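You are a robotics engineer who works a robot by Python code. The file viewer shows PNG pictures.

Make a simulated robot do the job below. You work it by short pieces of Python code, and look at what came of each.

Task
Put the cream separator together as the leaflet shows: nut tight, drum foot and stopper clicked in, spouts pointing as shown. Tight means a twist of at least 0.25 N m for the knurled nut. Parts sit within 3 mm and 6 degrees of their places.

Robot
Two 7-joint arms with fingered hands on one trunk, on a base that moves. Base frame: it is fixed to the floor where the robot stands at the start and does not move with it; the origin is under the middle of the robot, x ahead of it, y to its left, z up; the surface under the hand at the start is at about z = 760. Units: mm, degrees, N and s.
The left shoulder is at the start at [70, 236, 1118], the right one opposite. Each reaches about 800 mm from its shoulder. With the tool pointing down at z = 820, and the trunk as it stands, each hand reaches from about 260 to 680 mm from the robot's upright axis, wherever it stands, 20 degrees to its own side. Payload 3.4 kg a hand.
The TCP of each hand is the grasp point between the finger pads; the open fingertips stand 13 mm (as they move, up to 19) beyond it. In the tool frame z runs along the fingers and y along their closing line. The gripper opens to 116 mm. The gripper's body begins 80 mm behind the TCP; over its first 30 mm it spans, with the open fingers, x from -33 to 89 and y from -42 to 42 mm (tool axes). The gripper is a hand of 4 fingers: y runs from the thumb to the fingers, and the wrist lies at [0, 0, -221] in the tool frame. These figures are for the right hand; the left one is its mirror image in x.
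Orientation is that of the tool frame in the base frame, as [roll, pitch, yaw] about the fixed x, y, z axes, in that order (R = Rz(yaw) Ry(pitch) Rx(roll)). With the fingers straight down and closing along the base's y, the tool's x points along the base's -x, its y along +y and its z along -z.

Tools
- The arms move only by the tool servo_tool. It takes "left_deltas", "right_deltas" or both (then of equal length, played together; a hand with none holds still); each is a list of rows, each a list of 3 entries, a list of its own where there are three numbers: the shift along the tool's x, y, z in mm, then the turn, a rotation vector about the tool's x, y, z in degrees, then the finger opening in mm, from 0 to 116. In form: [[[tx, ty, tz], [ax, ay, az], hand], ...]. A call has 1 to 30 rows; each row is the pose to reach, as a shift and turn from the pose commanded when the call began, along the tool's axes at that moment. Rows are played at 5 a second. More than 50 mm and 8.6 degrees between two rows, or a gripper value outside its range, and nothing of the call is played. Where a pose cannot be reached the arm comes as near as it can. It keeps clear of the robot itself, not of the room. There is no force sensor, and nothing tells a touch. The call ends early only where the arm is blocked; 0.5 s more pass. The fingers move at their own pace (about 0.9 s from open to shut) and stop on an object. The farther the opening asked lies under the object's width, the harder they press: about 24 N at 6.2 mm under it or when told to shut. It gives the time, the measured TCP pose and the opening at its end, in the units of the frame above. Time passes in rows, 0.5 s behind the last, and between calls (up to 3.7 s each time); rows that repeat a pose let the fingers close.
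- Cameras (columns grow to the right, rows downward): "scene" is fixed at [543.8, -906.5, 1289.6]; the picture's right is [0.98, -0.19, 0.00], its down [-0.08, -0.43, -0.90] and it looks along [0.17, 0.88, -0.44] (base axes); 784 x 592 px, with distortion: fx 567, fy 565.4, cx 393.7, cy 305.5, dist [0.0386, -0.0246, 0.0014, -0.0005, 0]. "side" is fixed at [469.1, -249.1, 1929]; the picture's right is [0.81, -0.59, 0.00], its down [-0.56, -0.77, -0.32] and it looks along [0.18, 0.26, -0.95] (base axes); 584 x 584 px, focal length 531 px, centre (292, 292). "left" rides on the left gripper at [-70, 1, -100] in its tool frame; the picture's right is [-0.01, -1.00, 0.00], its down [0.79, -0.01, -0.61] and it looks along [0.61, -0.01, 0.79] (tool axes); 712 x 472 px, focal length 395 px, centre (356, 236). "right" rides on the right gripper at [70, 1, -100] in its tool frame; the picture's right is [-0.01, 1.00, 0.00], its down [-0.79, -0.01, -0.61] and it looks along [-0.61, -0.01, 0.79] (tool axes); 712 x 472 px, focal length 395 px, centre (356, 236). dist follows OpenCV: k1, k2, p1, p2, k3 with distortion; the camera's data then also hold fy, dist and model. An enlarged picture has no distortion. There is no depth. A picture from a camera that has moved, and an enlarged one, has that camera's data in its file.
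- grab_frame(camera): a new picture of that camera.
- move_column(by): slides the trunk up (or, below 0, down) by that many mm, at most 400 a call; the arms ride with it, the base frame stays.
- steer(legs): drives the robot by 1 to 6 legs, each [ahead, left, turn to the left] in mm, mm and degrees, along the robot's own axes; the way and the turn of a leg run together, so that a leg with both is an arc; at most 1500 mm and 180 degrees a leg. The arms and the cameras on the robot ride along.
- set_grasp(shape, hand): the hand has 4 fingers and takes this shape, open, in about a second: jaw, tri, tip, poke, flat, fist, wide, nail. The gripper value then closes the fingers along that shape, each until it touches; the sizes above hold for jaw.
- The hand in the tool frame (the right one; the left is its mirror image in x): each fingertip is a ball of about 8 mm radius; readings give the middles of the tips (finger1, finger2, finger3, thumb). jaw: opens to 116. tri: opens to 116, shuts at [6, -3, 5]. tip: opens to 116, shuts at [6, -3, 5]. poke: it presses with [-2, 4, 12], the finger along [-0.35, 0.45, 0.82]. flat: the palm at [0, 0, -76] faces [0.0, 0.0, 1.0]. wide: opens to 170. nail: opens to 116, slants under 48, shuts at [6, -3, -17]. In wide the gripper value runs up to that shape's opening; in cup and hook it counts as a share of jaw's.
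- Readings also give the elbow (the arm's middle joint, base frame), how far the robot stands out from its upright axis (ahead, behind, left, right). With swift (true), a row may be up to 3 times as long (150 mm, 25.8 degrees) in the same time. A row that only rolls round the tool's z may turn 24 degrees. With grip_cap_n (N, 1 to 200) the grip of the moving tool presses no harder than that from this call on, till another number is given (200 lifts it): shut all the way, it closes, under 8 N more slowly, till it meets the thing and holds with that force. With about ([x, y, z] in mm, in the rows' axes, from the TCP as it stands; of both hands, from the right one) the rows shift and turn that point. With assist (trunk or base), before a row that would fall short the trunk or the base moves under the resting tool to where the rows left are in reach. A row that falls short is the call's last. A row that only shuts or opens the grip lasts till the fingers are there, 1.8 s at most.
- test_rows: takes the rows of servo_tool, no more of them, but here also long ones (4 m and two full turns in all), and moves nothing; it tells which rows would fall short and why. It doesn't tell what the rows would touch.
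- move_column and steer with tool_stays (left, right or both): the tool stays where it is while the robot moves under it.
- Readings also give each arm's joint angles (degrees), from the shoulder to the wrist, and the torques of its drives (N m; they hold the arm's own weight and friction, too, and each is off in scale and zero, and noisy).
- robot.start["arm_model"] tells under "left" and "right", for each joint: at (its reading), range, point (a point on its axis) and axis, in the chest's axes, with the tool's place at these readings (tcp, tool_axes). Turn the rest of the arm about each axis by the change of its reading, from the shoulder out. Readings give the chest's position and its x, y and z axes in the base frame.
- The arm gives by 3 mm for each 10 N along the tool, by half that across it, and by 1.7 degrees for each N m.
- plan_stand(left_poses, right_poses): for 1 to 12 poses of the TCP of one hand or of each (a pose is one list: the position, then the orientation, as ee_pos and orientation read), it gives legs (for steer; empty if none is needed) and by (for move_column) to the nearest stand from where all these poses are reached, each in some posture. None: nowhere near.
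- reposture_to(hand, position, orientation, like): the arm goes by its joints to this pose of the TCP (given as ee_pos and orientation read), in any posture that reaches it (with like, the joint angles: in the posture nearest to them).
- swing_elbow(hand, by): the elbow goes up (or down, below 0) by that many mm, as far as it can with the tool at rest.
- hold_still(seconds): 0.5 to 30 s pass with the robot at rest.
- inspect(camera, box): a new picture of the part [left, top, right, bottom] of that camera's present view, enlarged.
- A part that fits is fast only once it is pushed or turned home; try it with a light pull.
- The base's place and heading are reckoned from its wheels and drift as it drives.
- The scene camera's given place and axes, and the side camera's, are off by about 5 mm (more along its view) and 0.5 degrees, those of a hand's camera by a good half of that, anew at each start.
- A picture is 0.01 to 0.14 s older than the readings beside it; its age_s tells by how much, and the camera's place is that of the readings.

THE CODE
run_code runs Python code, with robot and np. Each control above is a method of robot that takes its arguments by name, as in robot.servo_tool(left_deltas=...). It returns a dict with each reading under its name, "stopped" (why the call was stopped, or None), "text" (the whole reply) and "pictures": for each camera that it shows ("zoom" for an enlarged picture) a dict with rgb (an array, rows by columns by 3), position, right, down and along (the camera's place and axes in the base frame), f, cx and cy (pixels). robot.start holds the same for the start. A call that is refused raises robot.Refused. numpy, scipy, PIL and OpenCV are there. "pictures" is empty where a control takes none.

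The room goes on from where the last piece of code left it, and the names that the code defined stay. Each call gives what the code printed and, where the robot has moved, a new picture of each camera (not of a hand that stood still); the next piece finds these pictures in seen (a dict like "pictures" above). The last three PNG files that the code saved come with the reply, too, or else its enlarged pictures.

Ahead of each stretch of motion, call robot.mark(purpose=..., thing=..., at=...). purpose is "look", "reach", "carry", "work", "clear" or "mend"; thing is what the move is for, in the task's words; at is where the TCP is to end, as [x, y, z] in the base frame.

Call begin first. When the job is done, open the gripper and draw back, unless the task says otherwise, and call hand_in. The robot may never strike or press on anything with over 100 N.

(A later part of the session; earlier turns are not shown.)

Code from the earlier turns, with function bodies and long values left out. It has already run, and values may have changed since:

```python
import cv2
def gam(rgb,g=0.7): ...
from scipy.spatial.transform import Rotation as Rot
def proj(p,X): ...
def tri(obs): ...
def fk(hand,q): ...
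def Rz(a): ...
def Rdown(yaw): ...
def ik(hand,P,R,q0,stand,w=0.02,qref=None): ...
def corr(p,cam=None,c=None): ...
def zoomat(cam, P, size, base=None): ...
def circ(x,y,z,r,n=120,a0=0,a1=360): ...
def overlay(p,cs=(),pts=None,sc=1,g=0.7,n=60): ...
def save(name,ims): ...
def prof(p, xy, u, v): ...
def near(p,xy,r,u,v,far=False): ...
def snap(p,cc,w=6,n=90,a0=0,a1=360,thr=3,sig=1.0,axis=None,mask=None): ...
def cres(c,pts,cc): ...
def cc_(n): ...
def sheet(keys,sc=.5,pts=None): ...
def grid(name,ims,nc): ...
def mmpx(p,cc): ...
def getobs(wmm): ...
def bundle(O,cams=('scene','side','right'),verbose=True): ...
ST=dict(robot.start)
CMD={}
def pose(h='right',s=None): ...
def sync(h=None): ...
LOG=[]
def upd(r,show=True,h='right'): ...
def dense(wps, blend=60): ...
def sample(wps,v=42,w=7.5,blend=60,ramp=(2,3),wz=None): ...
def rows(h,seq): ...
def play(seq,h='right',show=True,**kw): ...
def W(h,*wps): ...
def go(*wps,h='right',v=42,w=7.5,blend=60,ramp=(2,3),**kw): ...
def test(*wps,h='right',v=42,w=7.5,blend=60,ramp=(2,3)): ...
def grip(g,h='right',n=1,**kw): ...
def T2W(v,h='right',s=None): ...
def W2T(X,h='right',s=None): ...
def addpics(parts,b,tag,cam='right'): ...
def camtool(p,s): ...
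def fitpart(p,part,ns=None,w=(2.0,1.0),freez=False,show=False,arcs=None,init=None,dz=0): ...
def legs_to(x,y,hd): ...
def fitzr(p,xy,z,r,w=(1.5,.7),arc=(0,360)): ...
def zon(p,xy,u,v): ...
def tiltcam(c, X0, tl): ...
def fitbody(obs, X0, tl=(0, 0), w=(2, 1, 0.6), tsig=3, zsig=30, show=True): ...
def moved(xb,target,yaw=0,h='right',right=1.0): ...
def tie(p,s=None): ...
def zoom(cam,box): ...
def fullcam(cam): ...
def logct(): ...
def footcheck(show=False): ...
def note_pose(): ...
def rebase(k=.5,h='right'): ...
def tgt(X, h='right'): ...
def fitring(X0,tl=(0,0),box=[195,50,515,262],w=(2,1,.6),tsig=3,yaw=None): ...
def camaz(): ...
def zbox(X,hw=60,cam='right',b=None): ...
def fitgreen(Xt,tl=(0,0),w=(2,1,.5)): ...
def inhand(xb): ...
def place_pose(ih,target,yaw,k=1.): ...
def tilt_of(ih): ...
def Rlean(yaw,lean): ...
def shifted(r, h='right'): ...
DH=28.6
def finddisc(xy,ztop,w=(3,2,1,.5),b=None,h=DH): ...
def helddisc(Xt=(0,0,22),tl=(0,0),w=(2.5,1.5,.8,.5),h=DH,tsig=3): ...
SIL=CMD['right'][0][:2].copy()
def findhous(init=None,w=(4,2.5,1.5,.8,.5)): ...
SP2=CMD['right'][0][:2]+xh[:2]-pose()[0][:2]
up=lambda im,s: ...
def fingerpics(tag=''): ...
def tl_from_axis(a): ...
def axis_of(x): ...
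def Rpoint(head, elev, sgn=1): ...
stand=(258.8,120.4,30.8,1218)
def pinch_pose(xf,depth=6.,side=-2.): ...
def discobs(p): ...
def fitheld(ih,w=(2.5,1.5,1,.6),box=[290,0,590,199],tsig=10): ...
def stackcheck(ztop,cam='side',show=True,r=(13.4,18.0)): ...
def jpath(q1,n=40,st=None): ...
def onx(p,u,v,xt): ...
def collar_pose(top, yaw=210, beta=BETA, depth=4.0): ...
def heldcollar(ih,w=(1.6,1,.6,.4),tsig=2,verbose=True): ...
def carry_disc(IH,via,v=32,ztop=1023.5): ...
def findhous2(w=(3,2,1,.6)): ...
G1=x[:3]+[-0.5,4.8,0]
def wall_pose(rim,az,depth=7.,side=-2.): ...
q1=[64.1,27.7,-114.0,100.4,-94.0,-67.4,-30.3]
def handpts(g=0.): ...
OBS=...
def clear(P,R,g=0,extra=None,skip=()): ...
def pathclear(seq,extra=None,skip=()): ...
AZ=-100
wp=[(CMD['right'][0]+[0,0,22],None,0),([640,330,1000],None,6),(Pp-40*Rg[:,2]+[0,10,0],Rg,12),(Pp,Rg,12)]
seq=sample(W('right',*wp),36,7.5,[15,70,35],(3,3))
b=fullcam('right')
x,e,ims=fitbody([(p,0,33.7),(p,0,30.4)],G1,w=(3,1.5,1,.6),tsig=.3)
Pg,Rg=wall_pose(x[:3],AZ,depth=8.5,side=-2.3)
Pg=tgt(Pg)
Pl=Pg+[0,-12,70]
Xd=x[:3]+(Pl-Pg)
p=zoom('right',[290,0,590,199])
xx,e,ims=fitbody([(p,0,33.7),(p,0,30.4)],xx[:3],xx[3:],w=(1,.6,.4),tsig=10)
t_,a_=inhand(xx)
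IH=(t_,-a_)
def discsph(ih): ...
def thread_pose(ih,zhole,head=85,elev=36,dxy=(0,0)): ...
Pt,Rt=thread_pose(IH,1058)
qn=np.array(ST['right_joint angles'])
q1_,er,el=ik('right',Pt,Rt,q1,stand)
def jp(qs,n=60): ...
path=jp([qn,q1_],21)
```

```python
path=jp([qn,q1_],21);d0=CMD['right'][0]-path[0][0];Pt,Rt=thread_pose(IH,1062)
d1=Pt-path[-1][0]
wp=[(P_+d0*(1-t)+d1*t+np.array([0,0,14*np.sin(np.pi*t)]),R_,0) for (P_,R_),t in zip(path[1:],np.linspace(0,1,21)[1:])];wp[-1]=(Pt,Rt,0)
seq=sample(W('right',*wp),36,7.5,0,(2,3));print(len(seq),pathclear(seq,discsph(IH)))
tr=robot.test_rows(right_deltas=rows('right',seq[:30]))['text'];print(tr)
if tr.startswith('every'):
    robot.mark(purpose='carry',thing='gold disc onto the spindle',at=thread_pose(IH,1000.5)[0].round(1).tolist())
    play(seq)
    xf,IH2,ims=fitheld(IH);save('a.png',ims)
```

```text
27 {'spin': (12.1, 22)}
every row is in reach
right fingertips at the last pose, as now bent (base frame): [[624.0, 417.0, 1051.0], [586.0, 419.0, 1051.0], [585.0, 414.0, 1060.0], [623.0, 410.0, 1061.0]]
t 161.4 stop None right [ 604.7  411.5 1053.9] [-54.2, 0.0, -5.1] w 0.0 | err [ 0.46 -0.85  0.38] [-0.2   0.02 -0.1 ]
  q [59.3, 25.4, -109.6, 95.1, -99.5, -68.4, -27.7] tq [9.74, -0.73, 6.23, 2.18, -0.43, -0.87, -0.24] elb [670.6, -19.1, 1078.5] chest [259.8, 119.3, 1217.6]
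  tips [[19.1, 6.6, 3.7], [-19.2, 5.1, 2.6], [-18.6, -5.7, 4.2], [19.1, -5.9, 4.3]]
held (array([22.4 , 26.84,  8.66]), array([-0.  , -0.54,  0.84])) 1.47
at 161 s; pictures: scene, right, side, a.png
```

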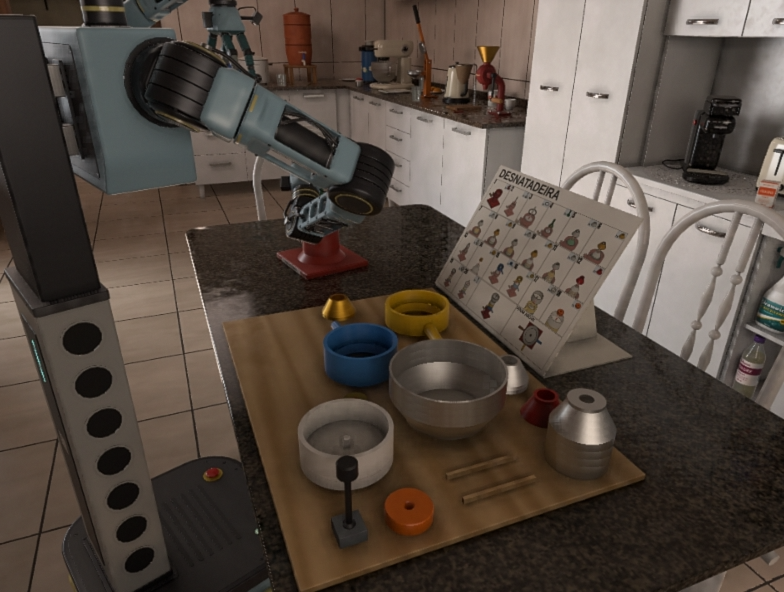

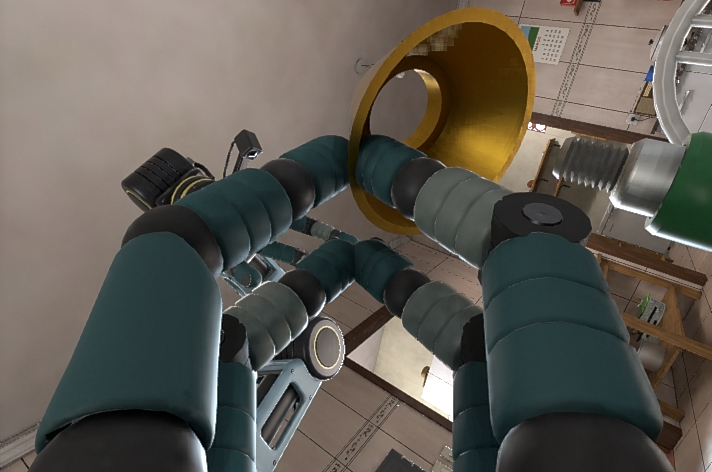

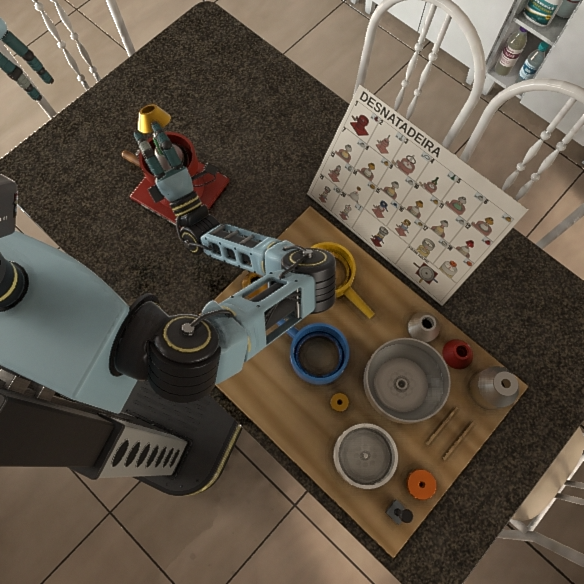

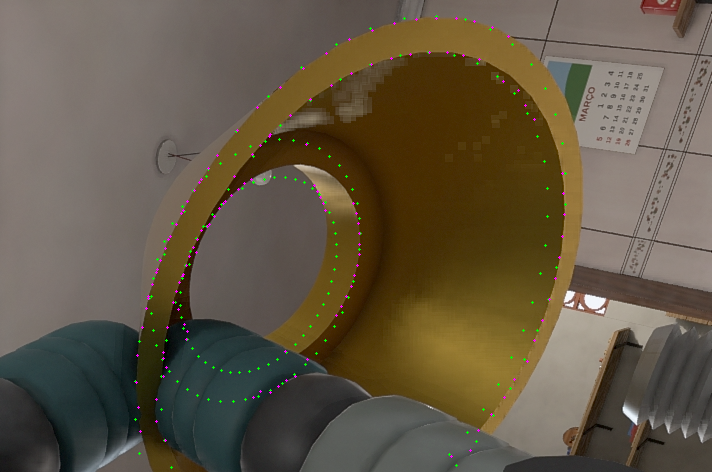

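```python
p=zoom('right',[290,0,590,199]);best=[]
piv=np.array([19,0,4.])
for ang in(-3,-5,-7):
  for ay in(-2,0,2):
    D=Rot.from_rotvec(np.radians([ang,ay,0])).as_matrix();ih=(piv+D@(IH[0]-piv),D@IH[1])
    x,e,ims=fitbody(discobs(p),T2W(ih[0]),tl_from_axis(pose()[1]@ih[1]),w=(1.2,.8,.5),tsig=10);best.append((e,x,ims))
best.sort(key=lambda t:t[0]);e,xf,ims=best[0];IH2=inhand(xf);print([b[0] for b in best],xf,IH2)
b=fullcam('right');ps=zoom('right',[520,100,712,260]);c=corr(ps);im=gam(ps['rgb']).copy()
off=pose()[0]-CMD['right'][0]
for z,r in((1009.1,4.9),(994,8.5),(984.4,12.9)):
    for u,v in proj(c,circ(SP2[0]+off[0],SP2[1]+off[1],z+off[2],r,n=48)): cv2.circle(im,(int(u),int(v)),1,(255,0,0),-1)
save('a.png',[ims[0],im]);print(off)
```

```text
[0.64, 0.67, 0.71, 0.9, 0.92, 1.24, 1.29, 1.32, 1.4] [ 628.73  437.55 1038.51  -26.71    2.15] (array([21.62, 28.91, 13.78]), array([-0.  , -0.46,  0.89]))
[ 0.46 -0.85  0.38]
at 161 s; pictures: a.png
```

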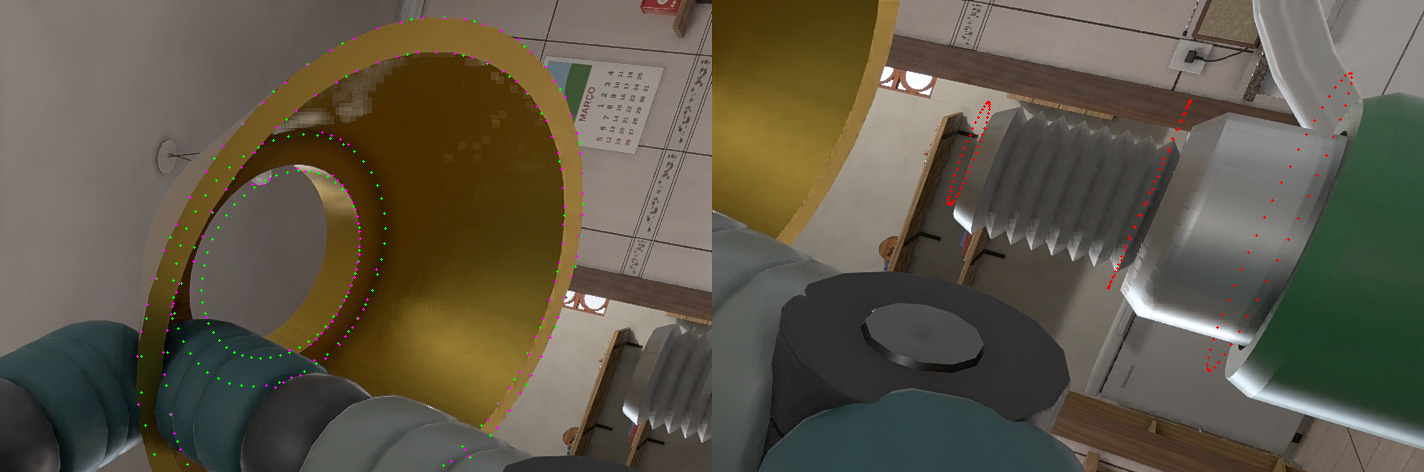

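```python
xr,e,ims=fitbody([(p,0,33.7),(p,0,30.4)],xf[:3],xf[3:],w=(1,.6,.4),tsig=10);IH3=inhand(xr);print(IH3,e)
ihm=((IH2[0]+IH3[0])/2,(IH2[1]+IH3[1])/2)
Pd,Rd=thread_pose(ihm,1000.0);print(Pd)
OBS['cone']=(*SP2,20,936);OBS['cone2']=(*SP2,28,922);OBS['cone3']=(*SP2,36,908)
back=-Rd[:,2];hb=np.array([back[0],back[1],0]);hb/=np.linalg.norm(hb)
wp2=[(Pd,Rd,15),(Pd+11*back,Rd,15),(Pd+11*back+16*hb+[0,0,2],Rd,15),(Pd+60*hb+[0,0,22],Rd,15)]
for w_ in wp2: print(w_[0],{k:round(v,1) for k,v in clear(*w_).items() if v<30})
```

```text
(array([22.07, 28.14, 11.06]), array([ 0.  , -0.48,  0.88])) 0.55
[603.5  410.72 993.23]
[603.5  410.72 993.23] {'hous': np.float64(8.3), 'cone': np.float64(9.0), 'spin': np.float64(1.8), 'cone2': np.float64(11.0), 'cone3': np.float64(20.8)}
[602.73 401.85 986.76] {'table': np.float64(24.9), 'hous': np.float64(3.5), 'cone': np.float64(17.3), 'spin': np.float64(10.7), 'cone2': np.float64(12.8), 'cone3': np.float64(18.1)}
[601.33 385.91 988.76] {'table': np.float64(26.9), 'hous': np.float64(15.5), 'spin': np.float64(26.7), 'gold': np.float64(23.4), 'cone2': np.float64(28.0), 'cone3': np.float64(29.0)}
[ 598.27  350.94 1015.23] {'gold': np.float64(28.7)}
at 161 s; pictures: none, as the robot has not moved
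```

```python
Pd,Rd=thread_pose(IH3,1000.5,dxy=(0,0));print(Pd)
P0=CMD['right'][0]
go(([Pd[0],Pd[1],P0[2]-14],Rd,0),(Pd,Rd,0),v=16,blend=8,ramp=(1,3))
p=zoom('right',[290,0,590,199]);save('a.png',up(gam(p['rgb']),1.5))
```

```text
[603.32 412.28 994.11]
t 163.1 stop None right [603.5 412.3 993.6] [-54.2, 0.0, -5.1] w 0.0 | err [ 0.18  0.02 -0.51] [-0.2   0.02 -0.1 ]
  q [53.3, 20.1, -111.7, 81.9, -104.5, -74.1, -22.2] tq [9.71, -2.36, 5.65, 2.4, -0.28, -0.87, -0.31] elb [650.3, -2.4, 1048.4] chest [259.8, 119.3, 1217.6]
  tips [[19.1, 6.6, 3.7], [-19.2, 5.1, 2.6], [-18.6, -5.7, 4.2], [19.1, -5.9, 4.3]]
at 163 s; pictures: scene, right, side, a.png
```

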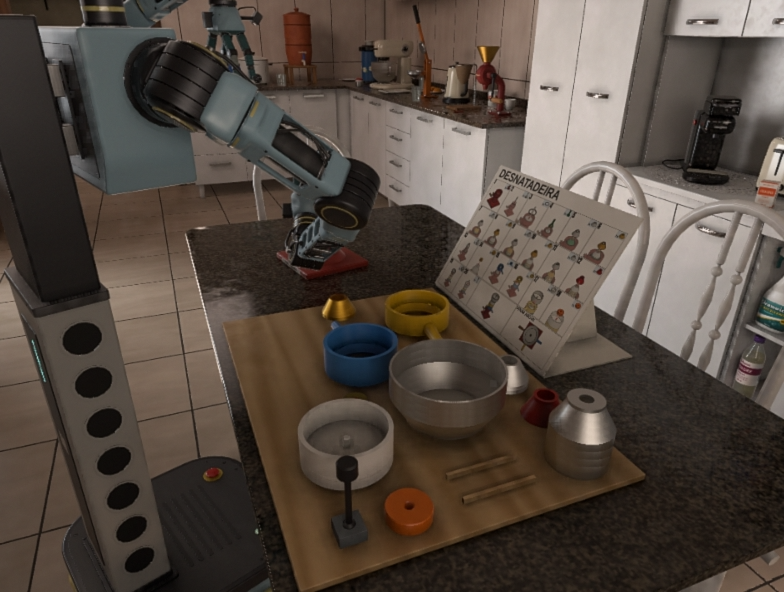

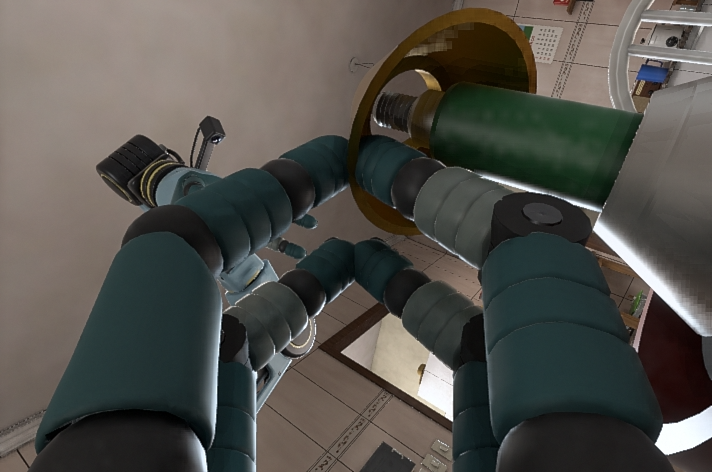

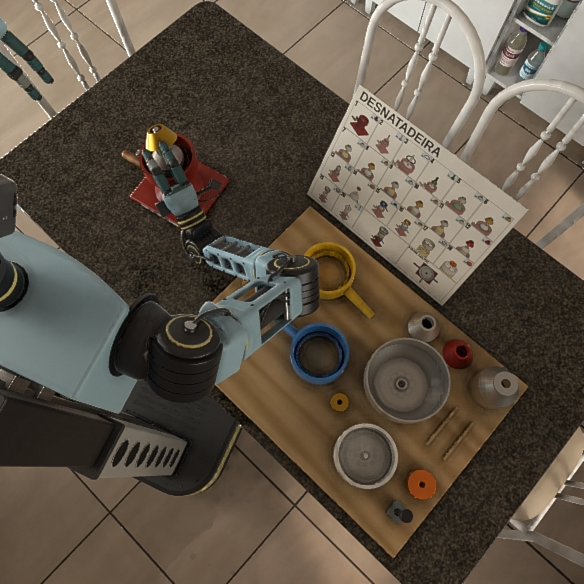

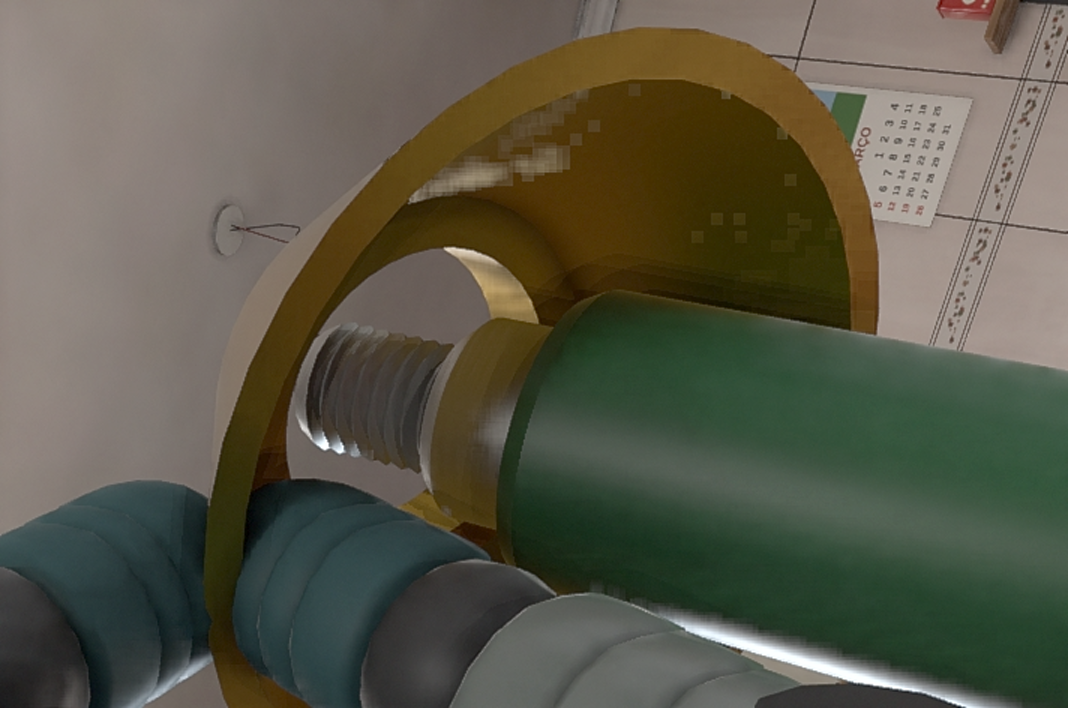

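```python
Pe=Pd+60*hb+[0,0,22]
robot.mark(purpose='clear',thing='gold disc',at=Pe.round(1).tolist())
seq=[(Pd,Rd,14),(Pd+1*back,Rd,14)]+sample([(Pd+back,Rd,14),(Pd+10*back,Rd,14),(Pd+10*back+16*hb+[0,0,2],Rd,14),(Pe,Rd,14)],11,7.5,6,(1,1))
play(seq)
B={c:fullcam(c) for c in ['scene','side','right']}
a=zoomat('side',[630.5,440.9,950],70,B['side']);save('a.png',[gam(a['rgb']),gam(B['right']['rgb'])])
```

```text
t 166.4 stop None right [ 597.7  353.  1016.3] [-54.3, 0.0, -5.1] w 15.3 | err [-0.39  0.49  0.19] [-0.3   0.03 -0.1 ]
  q [55.7, 32.2, -114.9, 97.8, -106.0, -75.1, -26.8] tq [8.81, -1.09, 5.74, 2.78, -0.29, -0.78, -0.37] elb [666.5, -55.1, 1070.0] chest [258.1, 119.8, 1217.6]
  tips [[19.1, 15.0, 3.9], [-19.1, 14.3, 5.2], [-18.8, -15.6, 4.7], [19.2, -14.7, 4.4]]
at 166 s; pictures: scene, right, side, a.png
```

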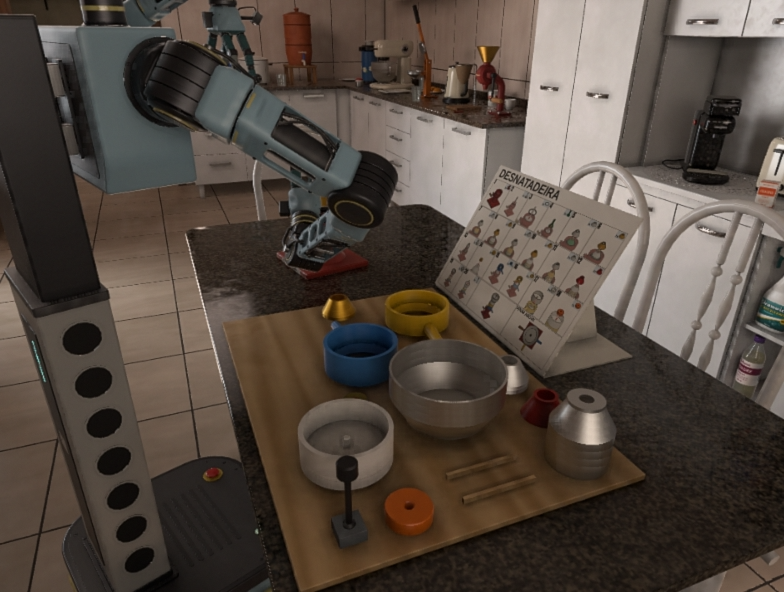

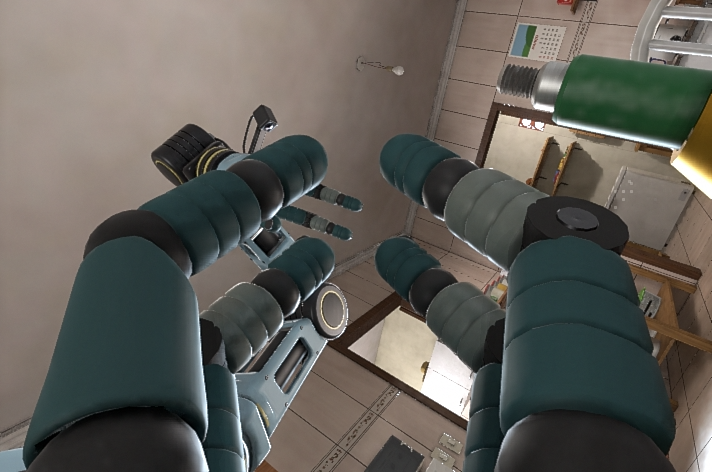

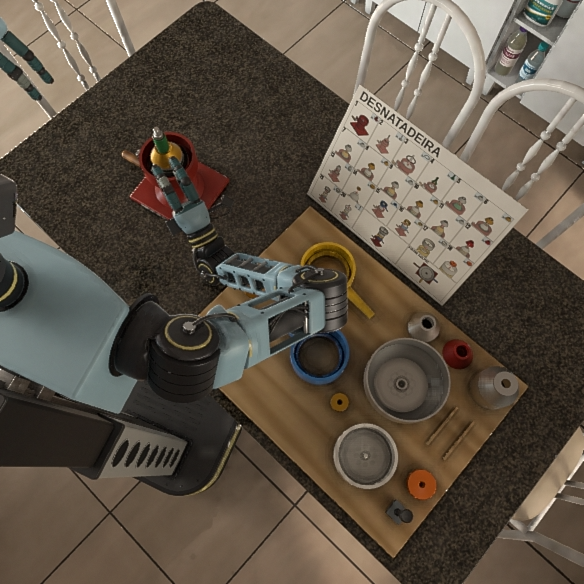

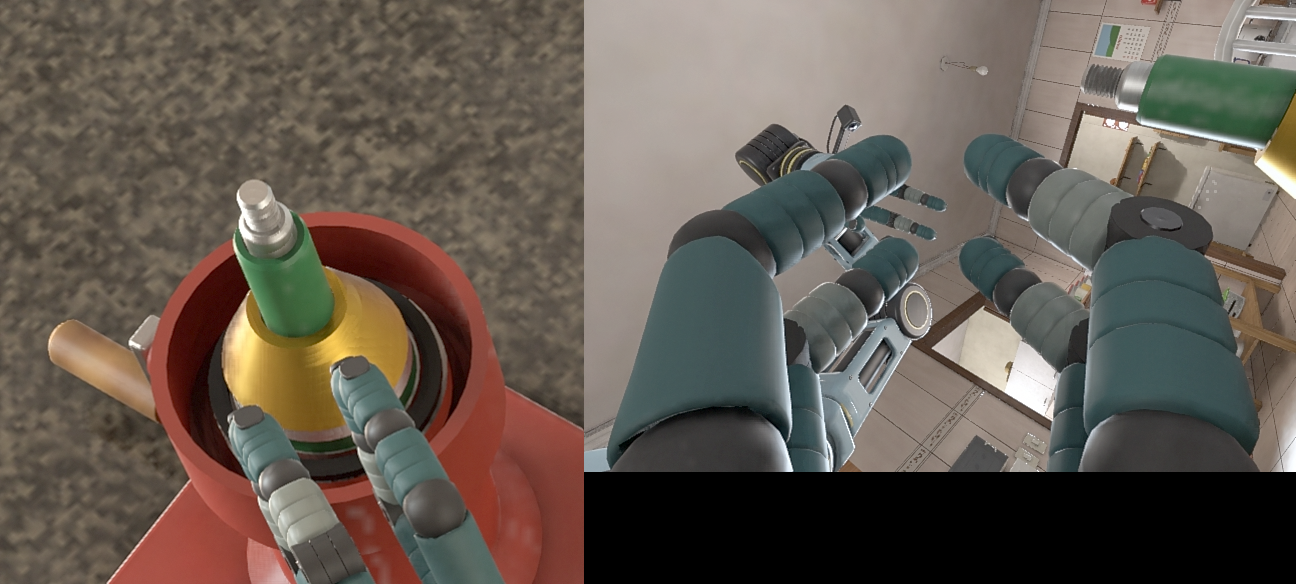

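```python
for L in LOG:
    if L['time_s'] in(72.1,81.0,88.0): print(L['time_s'],L['right_joint angles'],L['right_elbow'],L['robot x, y, heading'],L['chest position'])
qn=np.array(ST['right_joint angles']);qs=[L['right_joint angles'] for L in LOG if L['time_s']==72.1][0]
Pk=np.array([*SIL[:2],850.]);qk,er,el=ik('right',Pk+[0,0,60],Rdown(210),qs,stand);print(qk,er,el)
path=jp([qn,qk],21)
for i,(P_,R_) in enumerate(path): print(i,P_,R_[:,2],{k:round(v) for k,v in clear(P_,R_,40).items() if v<60})
```

```text
72.1 [62.5, 86.3, -83.1, 79.8, 92.1, -69.3, -96.3] [612.2, -262.4, 1197.4] [258.6, 120.1, 30.8] [259.6, 118.2, 1217.4]
72.1 [62.5, 86.3, -83.1, 79.8, 92.1, -69.3, -96.3] [612.2, -262.4, 1197.4] [258.6, 120.1, 30.8] [259.6, 118.2, 1217.4]
81.0 [54.5, 78.6, -85.2, 70.0, 94.3, -59.3, -99.3] [630.8, -238.2, 1170.1] [258.7, 120.1, 30.8] [259.7, 118.3, 1217.3]
88.0 [86.4, -7.4, -77.8, 60.2, 80.3, -99.0, -22.8] [634.3, 142.0, 1206.6] [258.7, 120.1, 30.8] [259.0, 121.0, 1215.9]
[ 65.47  88.5  -80.37  81.83  91.46 -75.32 -96.1 ] 0.0008286408976542881 [ 606.66 -265.47 1207.63]
0 [ 596.62  351.78 1017.82] [0.07 0.81 0.59] {'table': 56, 'hous': 49, 'spin': 54, 'gold': 32}
1 [ 661.15  346.51 1007.62] [0.25 0.81 0.53] {'table': 59, 'hous': 42, 'spin': 56, 'gold': 27}
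2 [724.15 331.28 996.56] [0.43 0.78 0.46] {'gold': 29}
3 [783.75 306.65 985.01] [0.59 0.71 0.38] {'gold': 34}
4 [838.25 273.61 973.24] [0.74 0.61 0.3 ] {'gold': 40, 'yel': 56}
5 [886.19 233.52 961.47] [0.85 0.48 0.21] {'gold': 50, 'yel': 48}
6 [926.45 188.02 949.85] [0.93 0.34 0.12] {'yel': 47}
7 [958.29 138.96 938.48] [0.98 0.18 0.03] {'yel': 53}
8 [981.4   88.28 927.45] [ 1.    0.02 -0.07] {}
9 [995.86  37.93 916.84] [ 0.98 -0.13 -0.17] {}
10 [1002.19  -10.22  906.76] [ 0.93 -0.27 -0.27] {}
11 [1001.24  -54.53  897.38] [ 0.85 -0.38 -0.37] {}
12 [994.19 -93.6  888.94] [ 0.75 -0.47 -0.47] {}
13 [ 982.42 -126.37  881.77] [ 0.63 -0.52 -0.57] {'sil': 50}
14 [ 967.43 -152.19  876.28] [ 0.51 -0.54 -0.67] {'sil': 37}
15 [ 950.78 -170.79  872.98] [ 0.39 -0.52 -0.76] {'sil': 30}
16 [ 933.93 -182.3   872.43] [ 0.28 -0.47 -0.84] {'bowl': 54, 'sil': 30, 'red': 59}
17 [ 918.19 -187.25  875.25] [ 0.18 -0.39 -0.9 ] {'bowl': 42, 'sil': 33}
18 [ 904.65 -186.49  882.06] [ 0.09 -0.28 -0.96] {'bowl': 34, 'sil': 44}
19 [ 894.06 -181.17  893.47] [ 0.04 -0.15 -0.99] {'bowl': 38, 'sil': 60}
20 [ 886.83 -172.61  910.  ] [ 0.  0. -1.] {'bowl': 53}
at 166 s; pictures: none, as the robot has not moved
```

```python
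cs,cd=corr(B['scene']),corr(B['side'])
LF=np.array([tri([(cs,*u),(cd,*v)])[0] for u,v in(((502,167),(360,86)),((641,218),(527,210)),((543,378),(444,304)),((434,287),(307,196)))])+[4,6,0];print(LF)
_clear0=clear
def clear(P,R,g=0,extra=None,skip=()):
    out=_clear0(P,R,g,extra,skip);S=handpts(g)
    if extra is not None: S=np.vstack([S,extra])
    X=P+S[:,:3]@R.T;o=LF[3];a=LF[2]-o;b=LF[0]-o
    s=np.clip((X-o)@a/(a@a),0,1);t=np.clip((X-o)@b/(b@b),0,1)
    out['leaflet']=(np.linalg.norm(X-(o+s[:,None]*a+t[:,None]*b),axis=1)-S[:,3]).min();return out
def qpath(qs,Pend,Rend,g0,g1,n=31,lift=0):
    path=jp(qs,n);d0=CMD['right'][0]-path[0][0];d1=np.array(Pend)-path[-1][0]
    wp=[(P_+d0*(1-t)+d1*t+[0,0,lift*np.sin(np.pi*t)],R_,g0+(g1-g0)*t) for (P_,R_),t in zip(path[1:],np.linspace(0,1,n)[1:])];wp[-1]=(np.array(Pend,float),Rend,g1);return wp
# cartesian line for the TCP, orientation from the joint path
path=jp([qn,qk],31);Pend=Pk+[0,0,60]
ctrl=np.array([CMD['right'][0],[640,230,1050],[800,20,1020],Pend])
bez=lambda t:(1-t)**3*ctrl[0]+3*t*(1-t)**2*ctrl[1]+3*t*t*(1-t)*ctrl[2]+t**3*ctrl[3]
q=qn.copy()
for i,t in enumerate(np.linspace(0,1,31)):
    q,er,el=ik('right',bez(t),path[i][1],q,stand,w=.05)
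    if i%3==0: print(i,bez(t),q.round(),round(er,1),el.round(),{k:round(v) for k,v in clear(bez(t),path[i][1],40).items() if v<60})
```

```text
[[1026.18  278.25 1021.8 ]
 [1101.37 -130.35 1026.77]
 [ 961.01 -158.04  762.59]
 [ 876.42  250.49  757.99]]
0 [ 598.09  352.51 1016.11] [  56.   32. -115.   97. -106.  -75.  -26.] 0.0 [ 669.  -54. 1070.] {'table': 54, 'hous': 47, 'spin': 53, 'gold': 30}
3 [ 614.01  313.24 1024.34] [  48.   39. -110.  115.  -89.  -78.  -54.] 0.0 [ 657.  -95. 1058.] {}
6 [ 635.88  269.34 1028.65] [  41.   40. -105.  125.  -76.  -91.  -75.] 0.0 [ 640. -108. 1042.] {}
9 [ 662.53  221.46 1028.93] [  36.   38.  -97.  131.  -66. -107.  -89.] 0.0 [ 627. -104. 1026.] {}
12 [ 692.82  170.22 1025.08] [  18.   34.  -74.  134.  -63. -112. -103.] 0.0 [ 577. -117.  991.] {}
15 [ 725.61  116.24 1017.01] [   4.   24.  -49.  134.  -62. -112. -115.] 0.0 [ 516. -107.  961.] {}
18 [ 759.75   60.16 1004.63] [   0.   11.  -26.  133.  -58. -112. -127.] 0.0 [480. -68. 947.] {}
21 [794.09   2.6  987.83] [   6.   -1.   -4.  127.  -53. -112. -138.] 0.0 [483. -15. 949.] {}
24 [827.48 -55.8  966.53] [  19.   -7.   19.  118.  -48. -112. -147.] 0.0 [523.  28. 968.] {}
27 [ 858.78 -114.41  940.62] [  34.   -3.   42.  103.  -43. -112. -155.] 0.0 [ 587.   35. 1003.] {}
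30 [ 886.83 -172.61  910.  ] [  45.   10.   59.   82.  -35. -112. -157.] 0.0 [ 645.  -11. 1041.] {'bowl': 53}
at 166 s; pictures: none, as the robot has not moved
```

```python
for Pv,yaw,ln in(([730,70,960],205,0),([760,60,970],195,-12)):
    qv,er,el=ik('right',Pv,Rlean(yaw,ln),[35,60,-62,125,45,-92,-35],stand);print(qv.round(),er,Rlean(yaw,ln)[:,2])
    wp=qpath([qn,qv,qk],Pend,Rdown(210),14,62)
    seq=sample(W('right',*wp),42,7.5,0,(2,0));print(len(seq),pathclear(seq))
    for s in seq[::3]: print(s[0].round(),s[1][:,2],round(clear(*s)['leaflet']))
```

```text
[ 43.  71. -46. 125.  78. -97. -37.] 0.004727796144941574 [-0.  0. -1.]
32 {'gold': (33.1, 0)}
[ 608.  352. 1021.] [0.11 0.8  0.59] 253
[ 682.  344. 1052.] [0.42 0.69 0.58] 229
[ 760.  317. 1065.] [0.72 0.52 0.46] 207
[ 822.  277. 1055.] [0.92 0.34 0.22] 166
[ 858.  233. 1028.] [ 0.98  0.17 -0.1 ] 129
[861. 192. 993.] [ 0.89  0.07 -0.44] 123
[834. 158. 964.] [ 0.67  0.04 -0.74] 135
[782. 124. 952.] [ 0.34  0.03 -0.94] 170
[731.  59. 959.] [-0.03 -0.01 -1.  ] 222
[814. -28. 935.] [-0.1   0.03 -0.99] 151
[ 874. -134.  915.] [-0.03  0.02 -1.  ] 108
[  47.   63.  -44.  108.   84. -108.  -36.] 0.00492210206346584 [-0.2  -0.05 -0.98]
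34 {'gold': (32.6, 0)}
[ 608.  352. 1021.] [0.11 0.8  0.6 ] 252
[ 691.  348. 1054.] [0.42 0.67 0.61] 222
[ 775.  321. 1068.] [0.72 0.47 0.51] 193
[ 843.  280. 1059.] [0.93 0.23 0.3 ] 147
[ 885.  233. 1030.] [ 1.    0.02 -0.  ] 105
[898. 190. 992.] [ 0.93 -0.13 -0.34] 87
[882. 157. 957.] [ 0.73 -0.2  -0.66] 85
[843. 134. 937.] [ 0.42 -0.18 -0.89] 110
[791. 110. 944.] [ 0.06 -0.1  -0.99] 161
[773.  35. 968.] [-0.21 -0.05 -0.98] 198
[846. -59. 935.] [-0.13  0.02 -0.99] 131
[ 887. -173.  910.] [-0.  0. -1.] 106
at 166 s; pictures: none, as the robot has not moved
```

```python
qv,er,el=ik('right',[740,60,955],Rdown(205),[35,60,-62,125,45,-92,-35],stand)
qk0=ik('right',Pk,Rdown(210),qk,stand)[0];qk1=ik('right',Pk+[-8,16,48],Rdown(210),qk,stand)[0]
wp=qpath([qn,qv,qk1,qk0],Pk,Rdown(210),14,63,n=61)
seq=sample(W('right',*wp),48,8.4,0,(1,2));print(len(seq),pathclear(seq))
tr=robot.test_rows(right_deltas=rows('right',seq[:30]))['text'];print(tr)
if tr.startswith('every'):
    robot.mark(purpose='reach',thing='second silver disc',at=[*SIL[:2],786.4])
    play(seq)
    x,e,ims=finddisc(SIL[:2],814.3);print(x,x[2]+DH,e);save('a.png',ims)
    sc=fullcam('scene');a=zoomat('scene',[630.5,440.9,950],70,sc)
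    x2,e2,i2=fitbody([(a,0,18),(a,-28.6,33.7,(200,340))],[630.5,440.9,942.6],w=(2,1,.6),tsig=.1);print(x2,e2);save('b.png',i2)
```

```text
29 {'gold': (36.3, 0), 'bowl': (31.8, 28), 'sil': (22.4, 28), 'red': (32.3, 28)}
every row is in reach
right fingertips at the last pose, as now bent (base frame): [[862.0, -170.0, 847.0], [895.0, -151.0, 846.0], [910.0, -177.0, 846.0], [877.0, -196.0, 847.0]]
t 172.8 stop None right [ 886.7 -174.9  851.8] [-179.9, -0.1, -150.3] w 62.8 | err [-0.13 -2.29  1.8 ] [-0.14  0.04 -0.3 ]
  q [23.1, 82.5, -41.5, 77.6, 86.8, -70.8, -96.9] tq [5.87, 10.09, 6.65, 0.15, -0.05, -0.07, -0.2] elb [613.1, -256.6, 1177.0] chest [258.2, 117.3, 1216.7]
  tips [[18.8, 39.6, 4.8], [-18.0, 38.9, 5.0], [-18.4, -39.1, 5.2], [18.7, -38.8, 5.2]]
[ 887.29 -173.35  785.9     0.      0.  ] 814.4957044263048 0.4
[629.5  438.46 944.34  -0.    -0.  ] 0.17
at 173 s; pictures: scene, right, side, a.png, b.png
```

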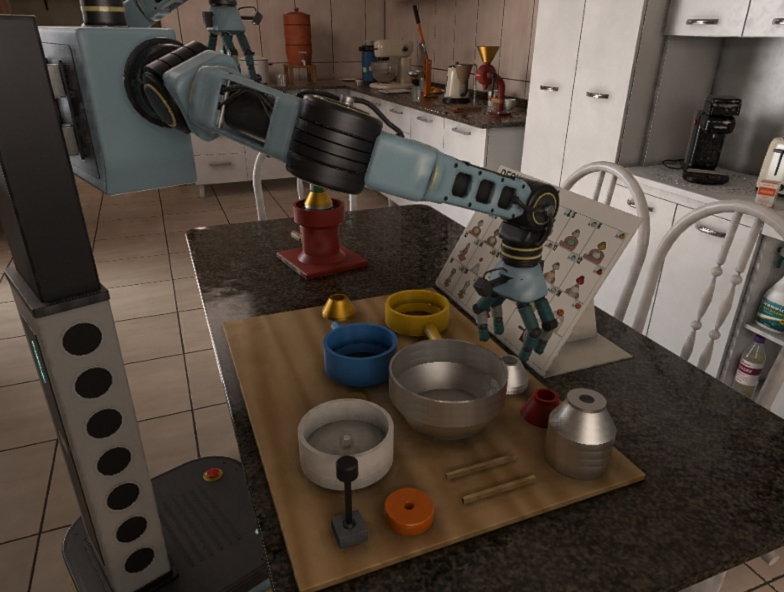

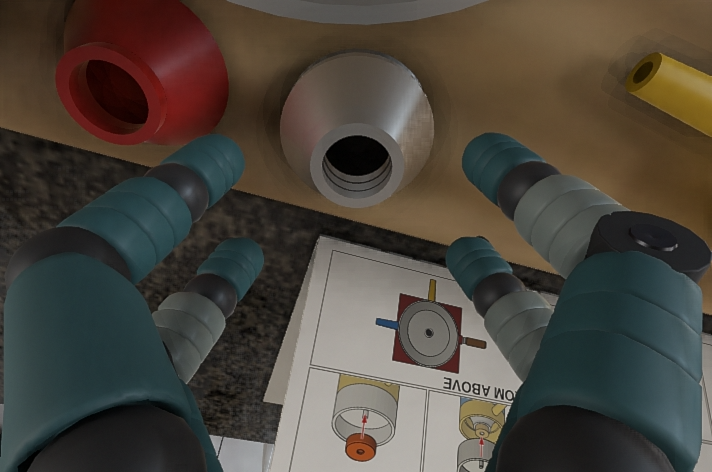

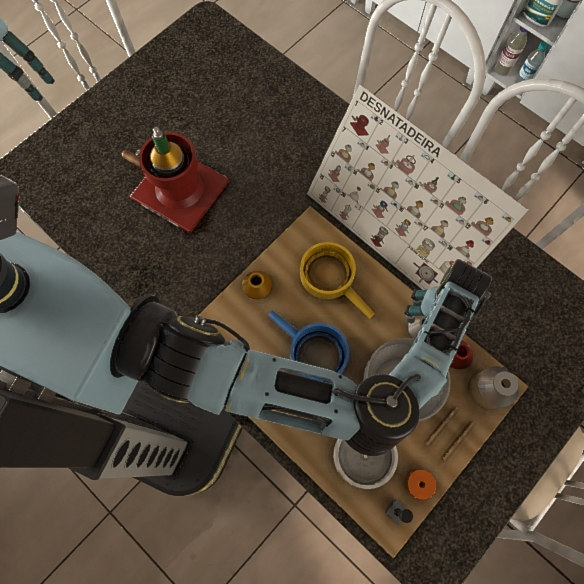

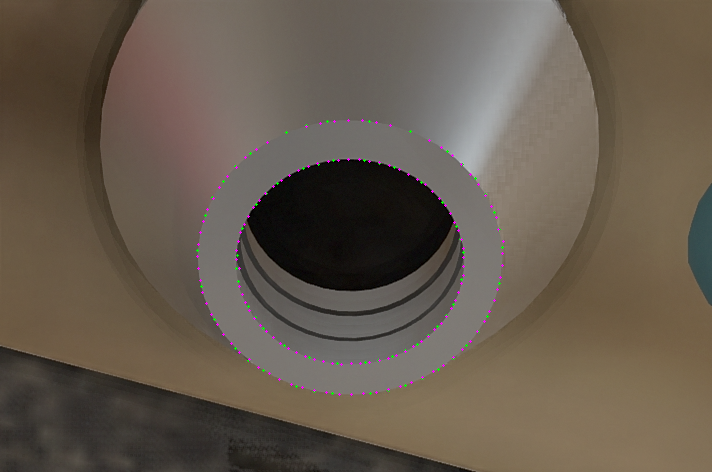

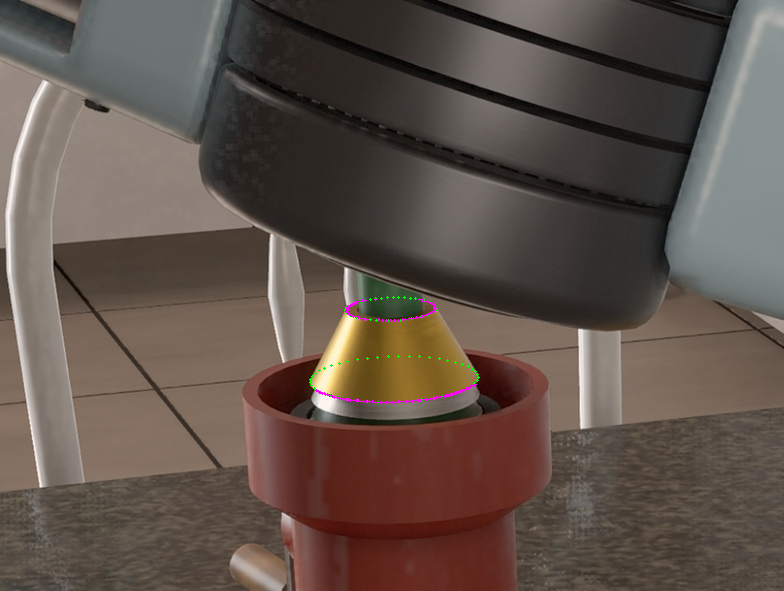

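```python
go(([887.3,-173.0,815],210,63),([887.3,-173.0,787.0],210,63),v=20,blend=10,ramp=(1,3))
b=fullcam('right');p=zbox([*x[:2],808],hw=150,b=b)
x,e,ims=fitbody([(p,DH,13.4),(p,DH,18.0)],x[:3],w=(2.5,1.5,1,.5),tsig=.05);print(x,e,'base in tool',W2T(x[:3]));save('a.png',ims)
```

```text
t 175.3 stop None right [ 888.2 -174.6  788.3] [-179.9, -0.1, -150.3] w 62.8 | err [ 0.9 -1.6  1.3] [-0.14  0.04 -0.3 ]
  q [25.2, 74.8, -47.8, 69.2, 83.9, -65.0, -99.3] tq [7.36, 9.45, 5.82, 0.25, 0.0, -0.22, -0.28] elb [616.7, -242.7, 1142.2] chest [258.6, 117.5, 1216.0]
  tips [[18.8, 39.6, 4.8], [-18.0, 38.9, 5.0], [-18.4, -39.1, 5.2], [18.7, -38.8, 5.2]]
[ 888.79 -174.11  786.06    0.      0.  ] 0.4 base in tool [-0.76  0.13  2.23]
at 175 s; pictures: scene, right, side, a.png
```

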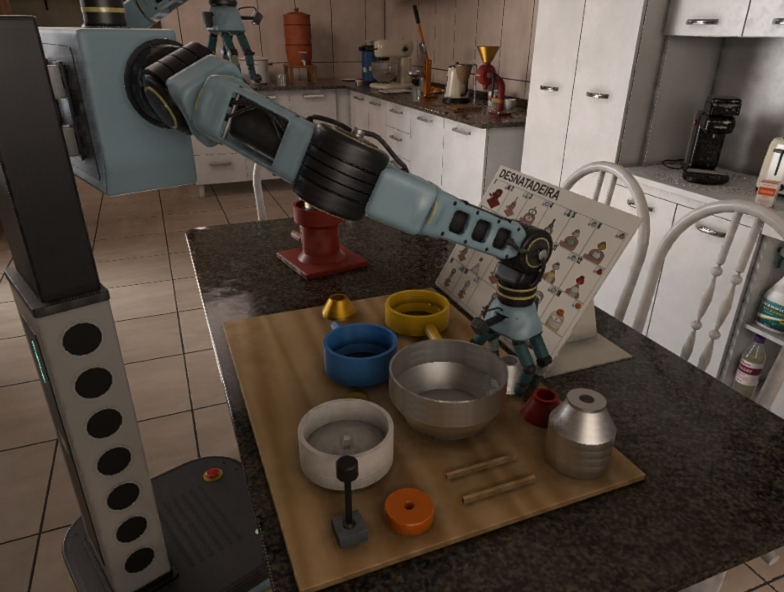

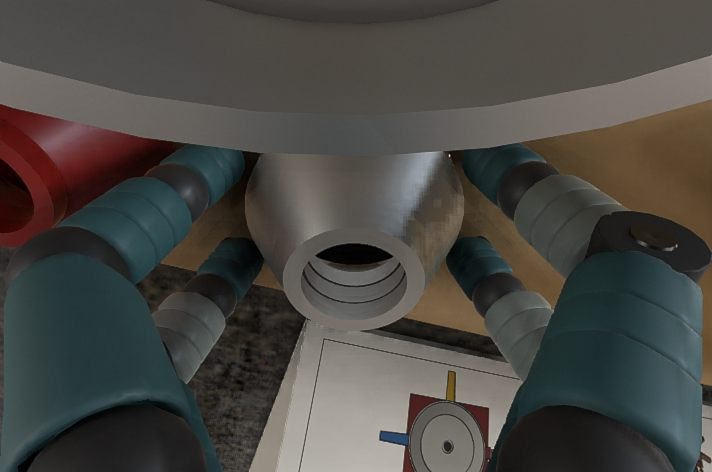

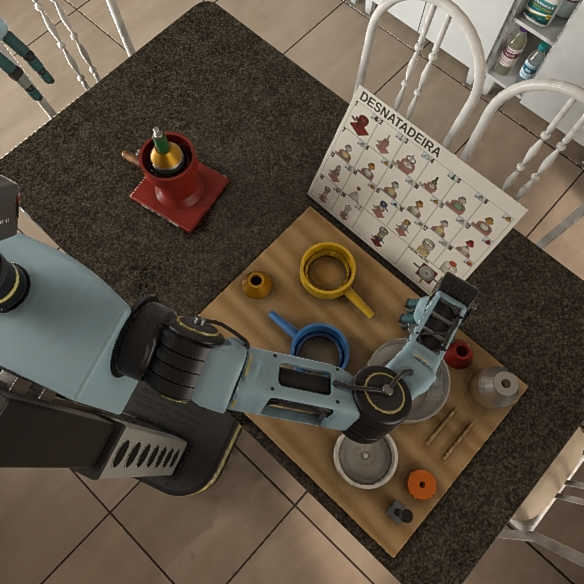

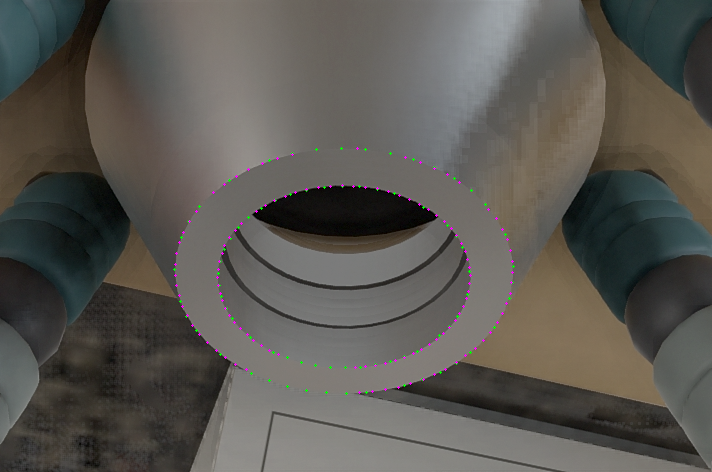

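```python
P0=CMD['right'][0]+[0.4,0.3,-0.9];R0=Rdown(210)
play([(P0,R0,50)]*4,grip_cap_n=15)
p=zbox([*x[:2],808],hw=150);x1,e,ims1=fitbody([(p,DH,13.4),(p,DH,18.0)],x[:3],w=(2.5,1.5,1,.5),tsig=2);print(x1,e,'base in tool',W2T(x1[:3]))
robot.mark(purpose='carry',thing='second silver disc onto the spindle',at=[*SP2,960])
go((P0+[0,0,36],R0,50),v=9,ramp=(2,1))
p=zbox(x1[:3]+[0,0,58],hw=150);x2,e,ims2=fitbody([(p,DH,13.4),(p,DH,18.0)],x1[:3]+[0,0,37],x1[3:],w=(3.5,2.5,1.5,1,.5),tsig=3);print(x2,e,'base in tool',W2T(x2[:3]))
save('a.png',ims1+ims2)
a=zoomat('scene',[882,-179,810],60);save('b.png',gam(a['rgb']))
```

```text
t 176.8 stop None right [ 885.4 -172.8  789.5] [-179.8, 0.0, -150.3] w 47.4 | err [-2.3 -0.1  3.4] [-0.17 -0.1  -0.3 ]
  q [25.3, 74.8, -47.7, 69.2, 83.8, -65.1, -99.3] tq [5.35, 8.41, 4.8, -0.35, -0.06, -0.16, -0.23] elb [617.6, -242.4, 1141.0] chest [258.3, 119.2, 1216.0]
  tips [[19.2, 29.4, 4.5], [-19.1, 30.6, 3.9], [-18.8, -31.9, 3.5], [18.9, -32.4, 3.6]]
[ 892.64 -170.42  780.73    0.28   -1.27] 0.79 base in tool [-7.47 -1.49  8.77]
t 178.7 stop None right [ 886.5 -172.5  823.5] [-179.9, 0.0, -150.3] w 47.4 | err [-1.2  0.2  1.4] [-0.09 -0.05 -0.3 ]
  q [25.4, 79.7, -46.3, 74.7, 85.9, -67.8, -97.5] tq [7.07, 10.31, 6.71, -0.19, 0.04, -0.21, -0.29] elb [614.0, -252.1, 1162.1] chest [260.3, 118.5, 1215.9]
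  tips [[19.1, 31.0, 4.2], [-19.3, 31.2, 4.6], [-18.8, -30.8, 3.9], [18.9, -32.4, 3.6]]
[ 901.56 -166.11  811.52    0.24   -2.33] 1.05 base in tool [-16.24  -1.89  11.98]
at 179 s; pictures: scene, right, side, a.png, b.png
```

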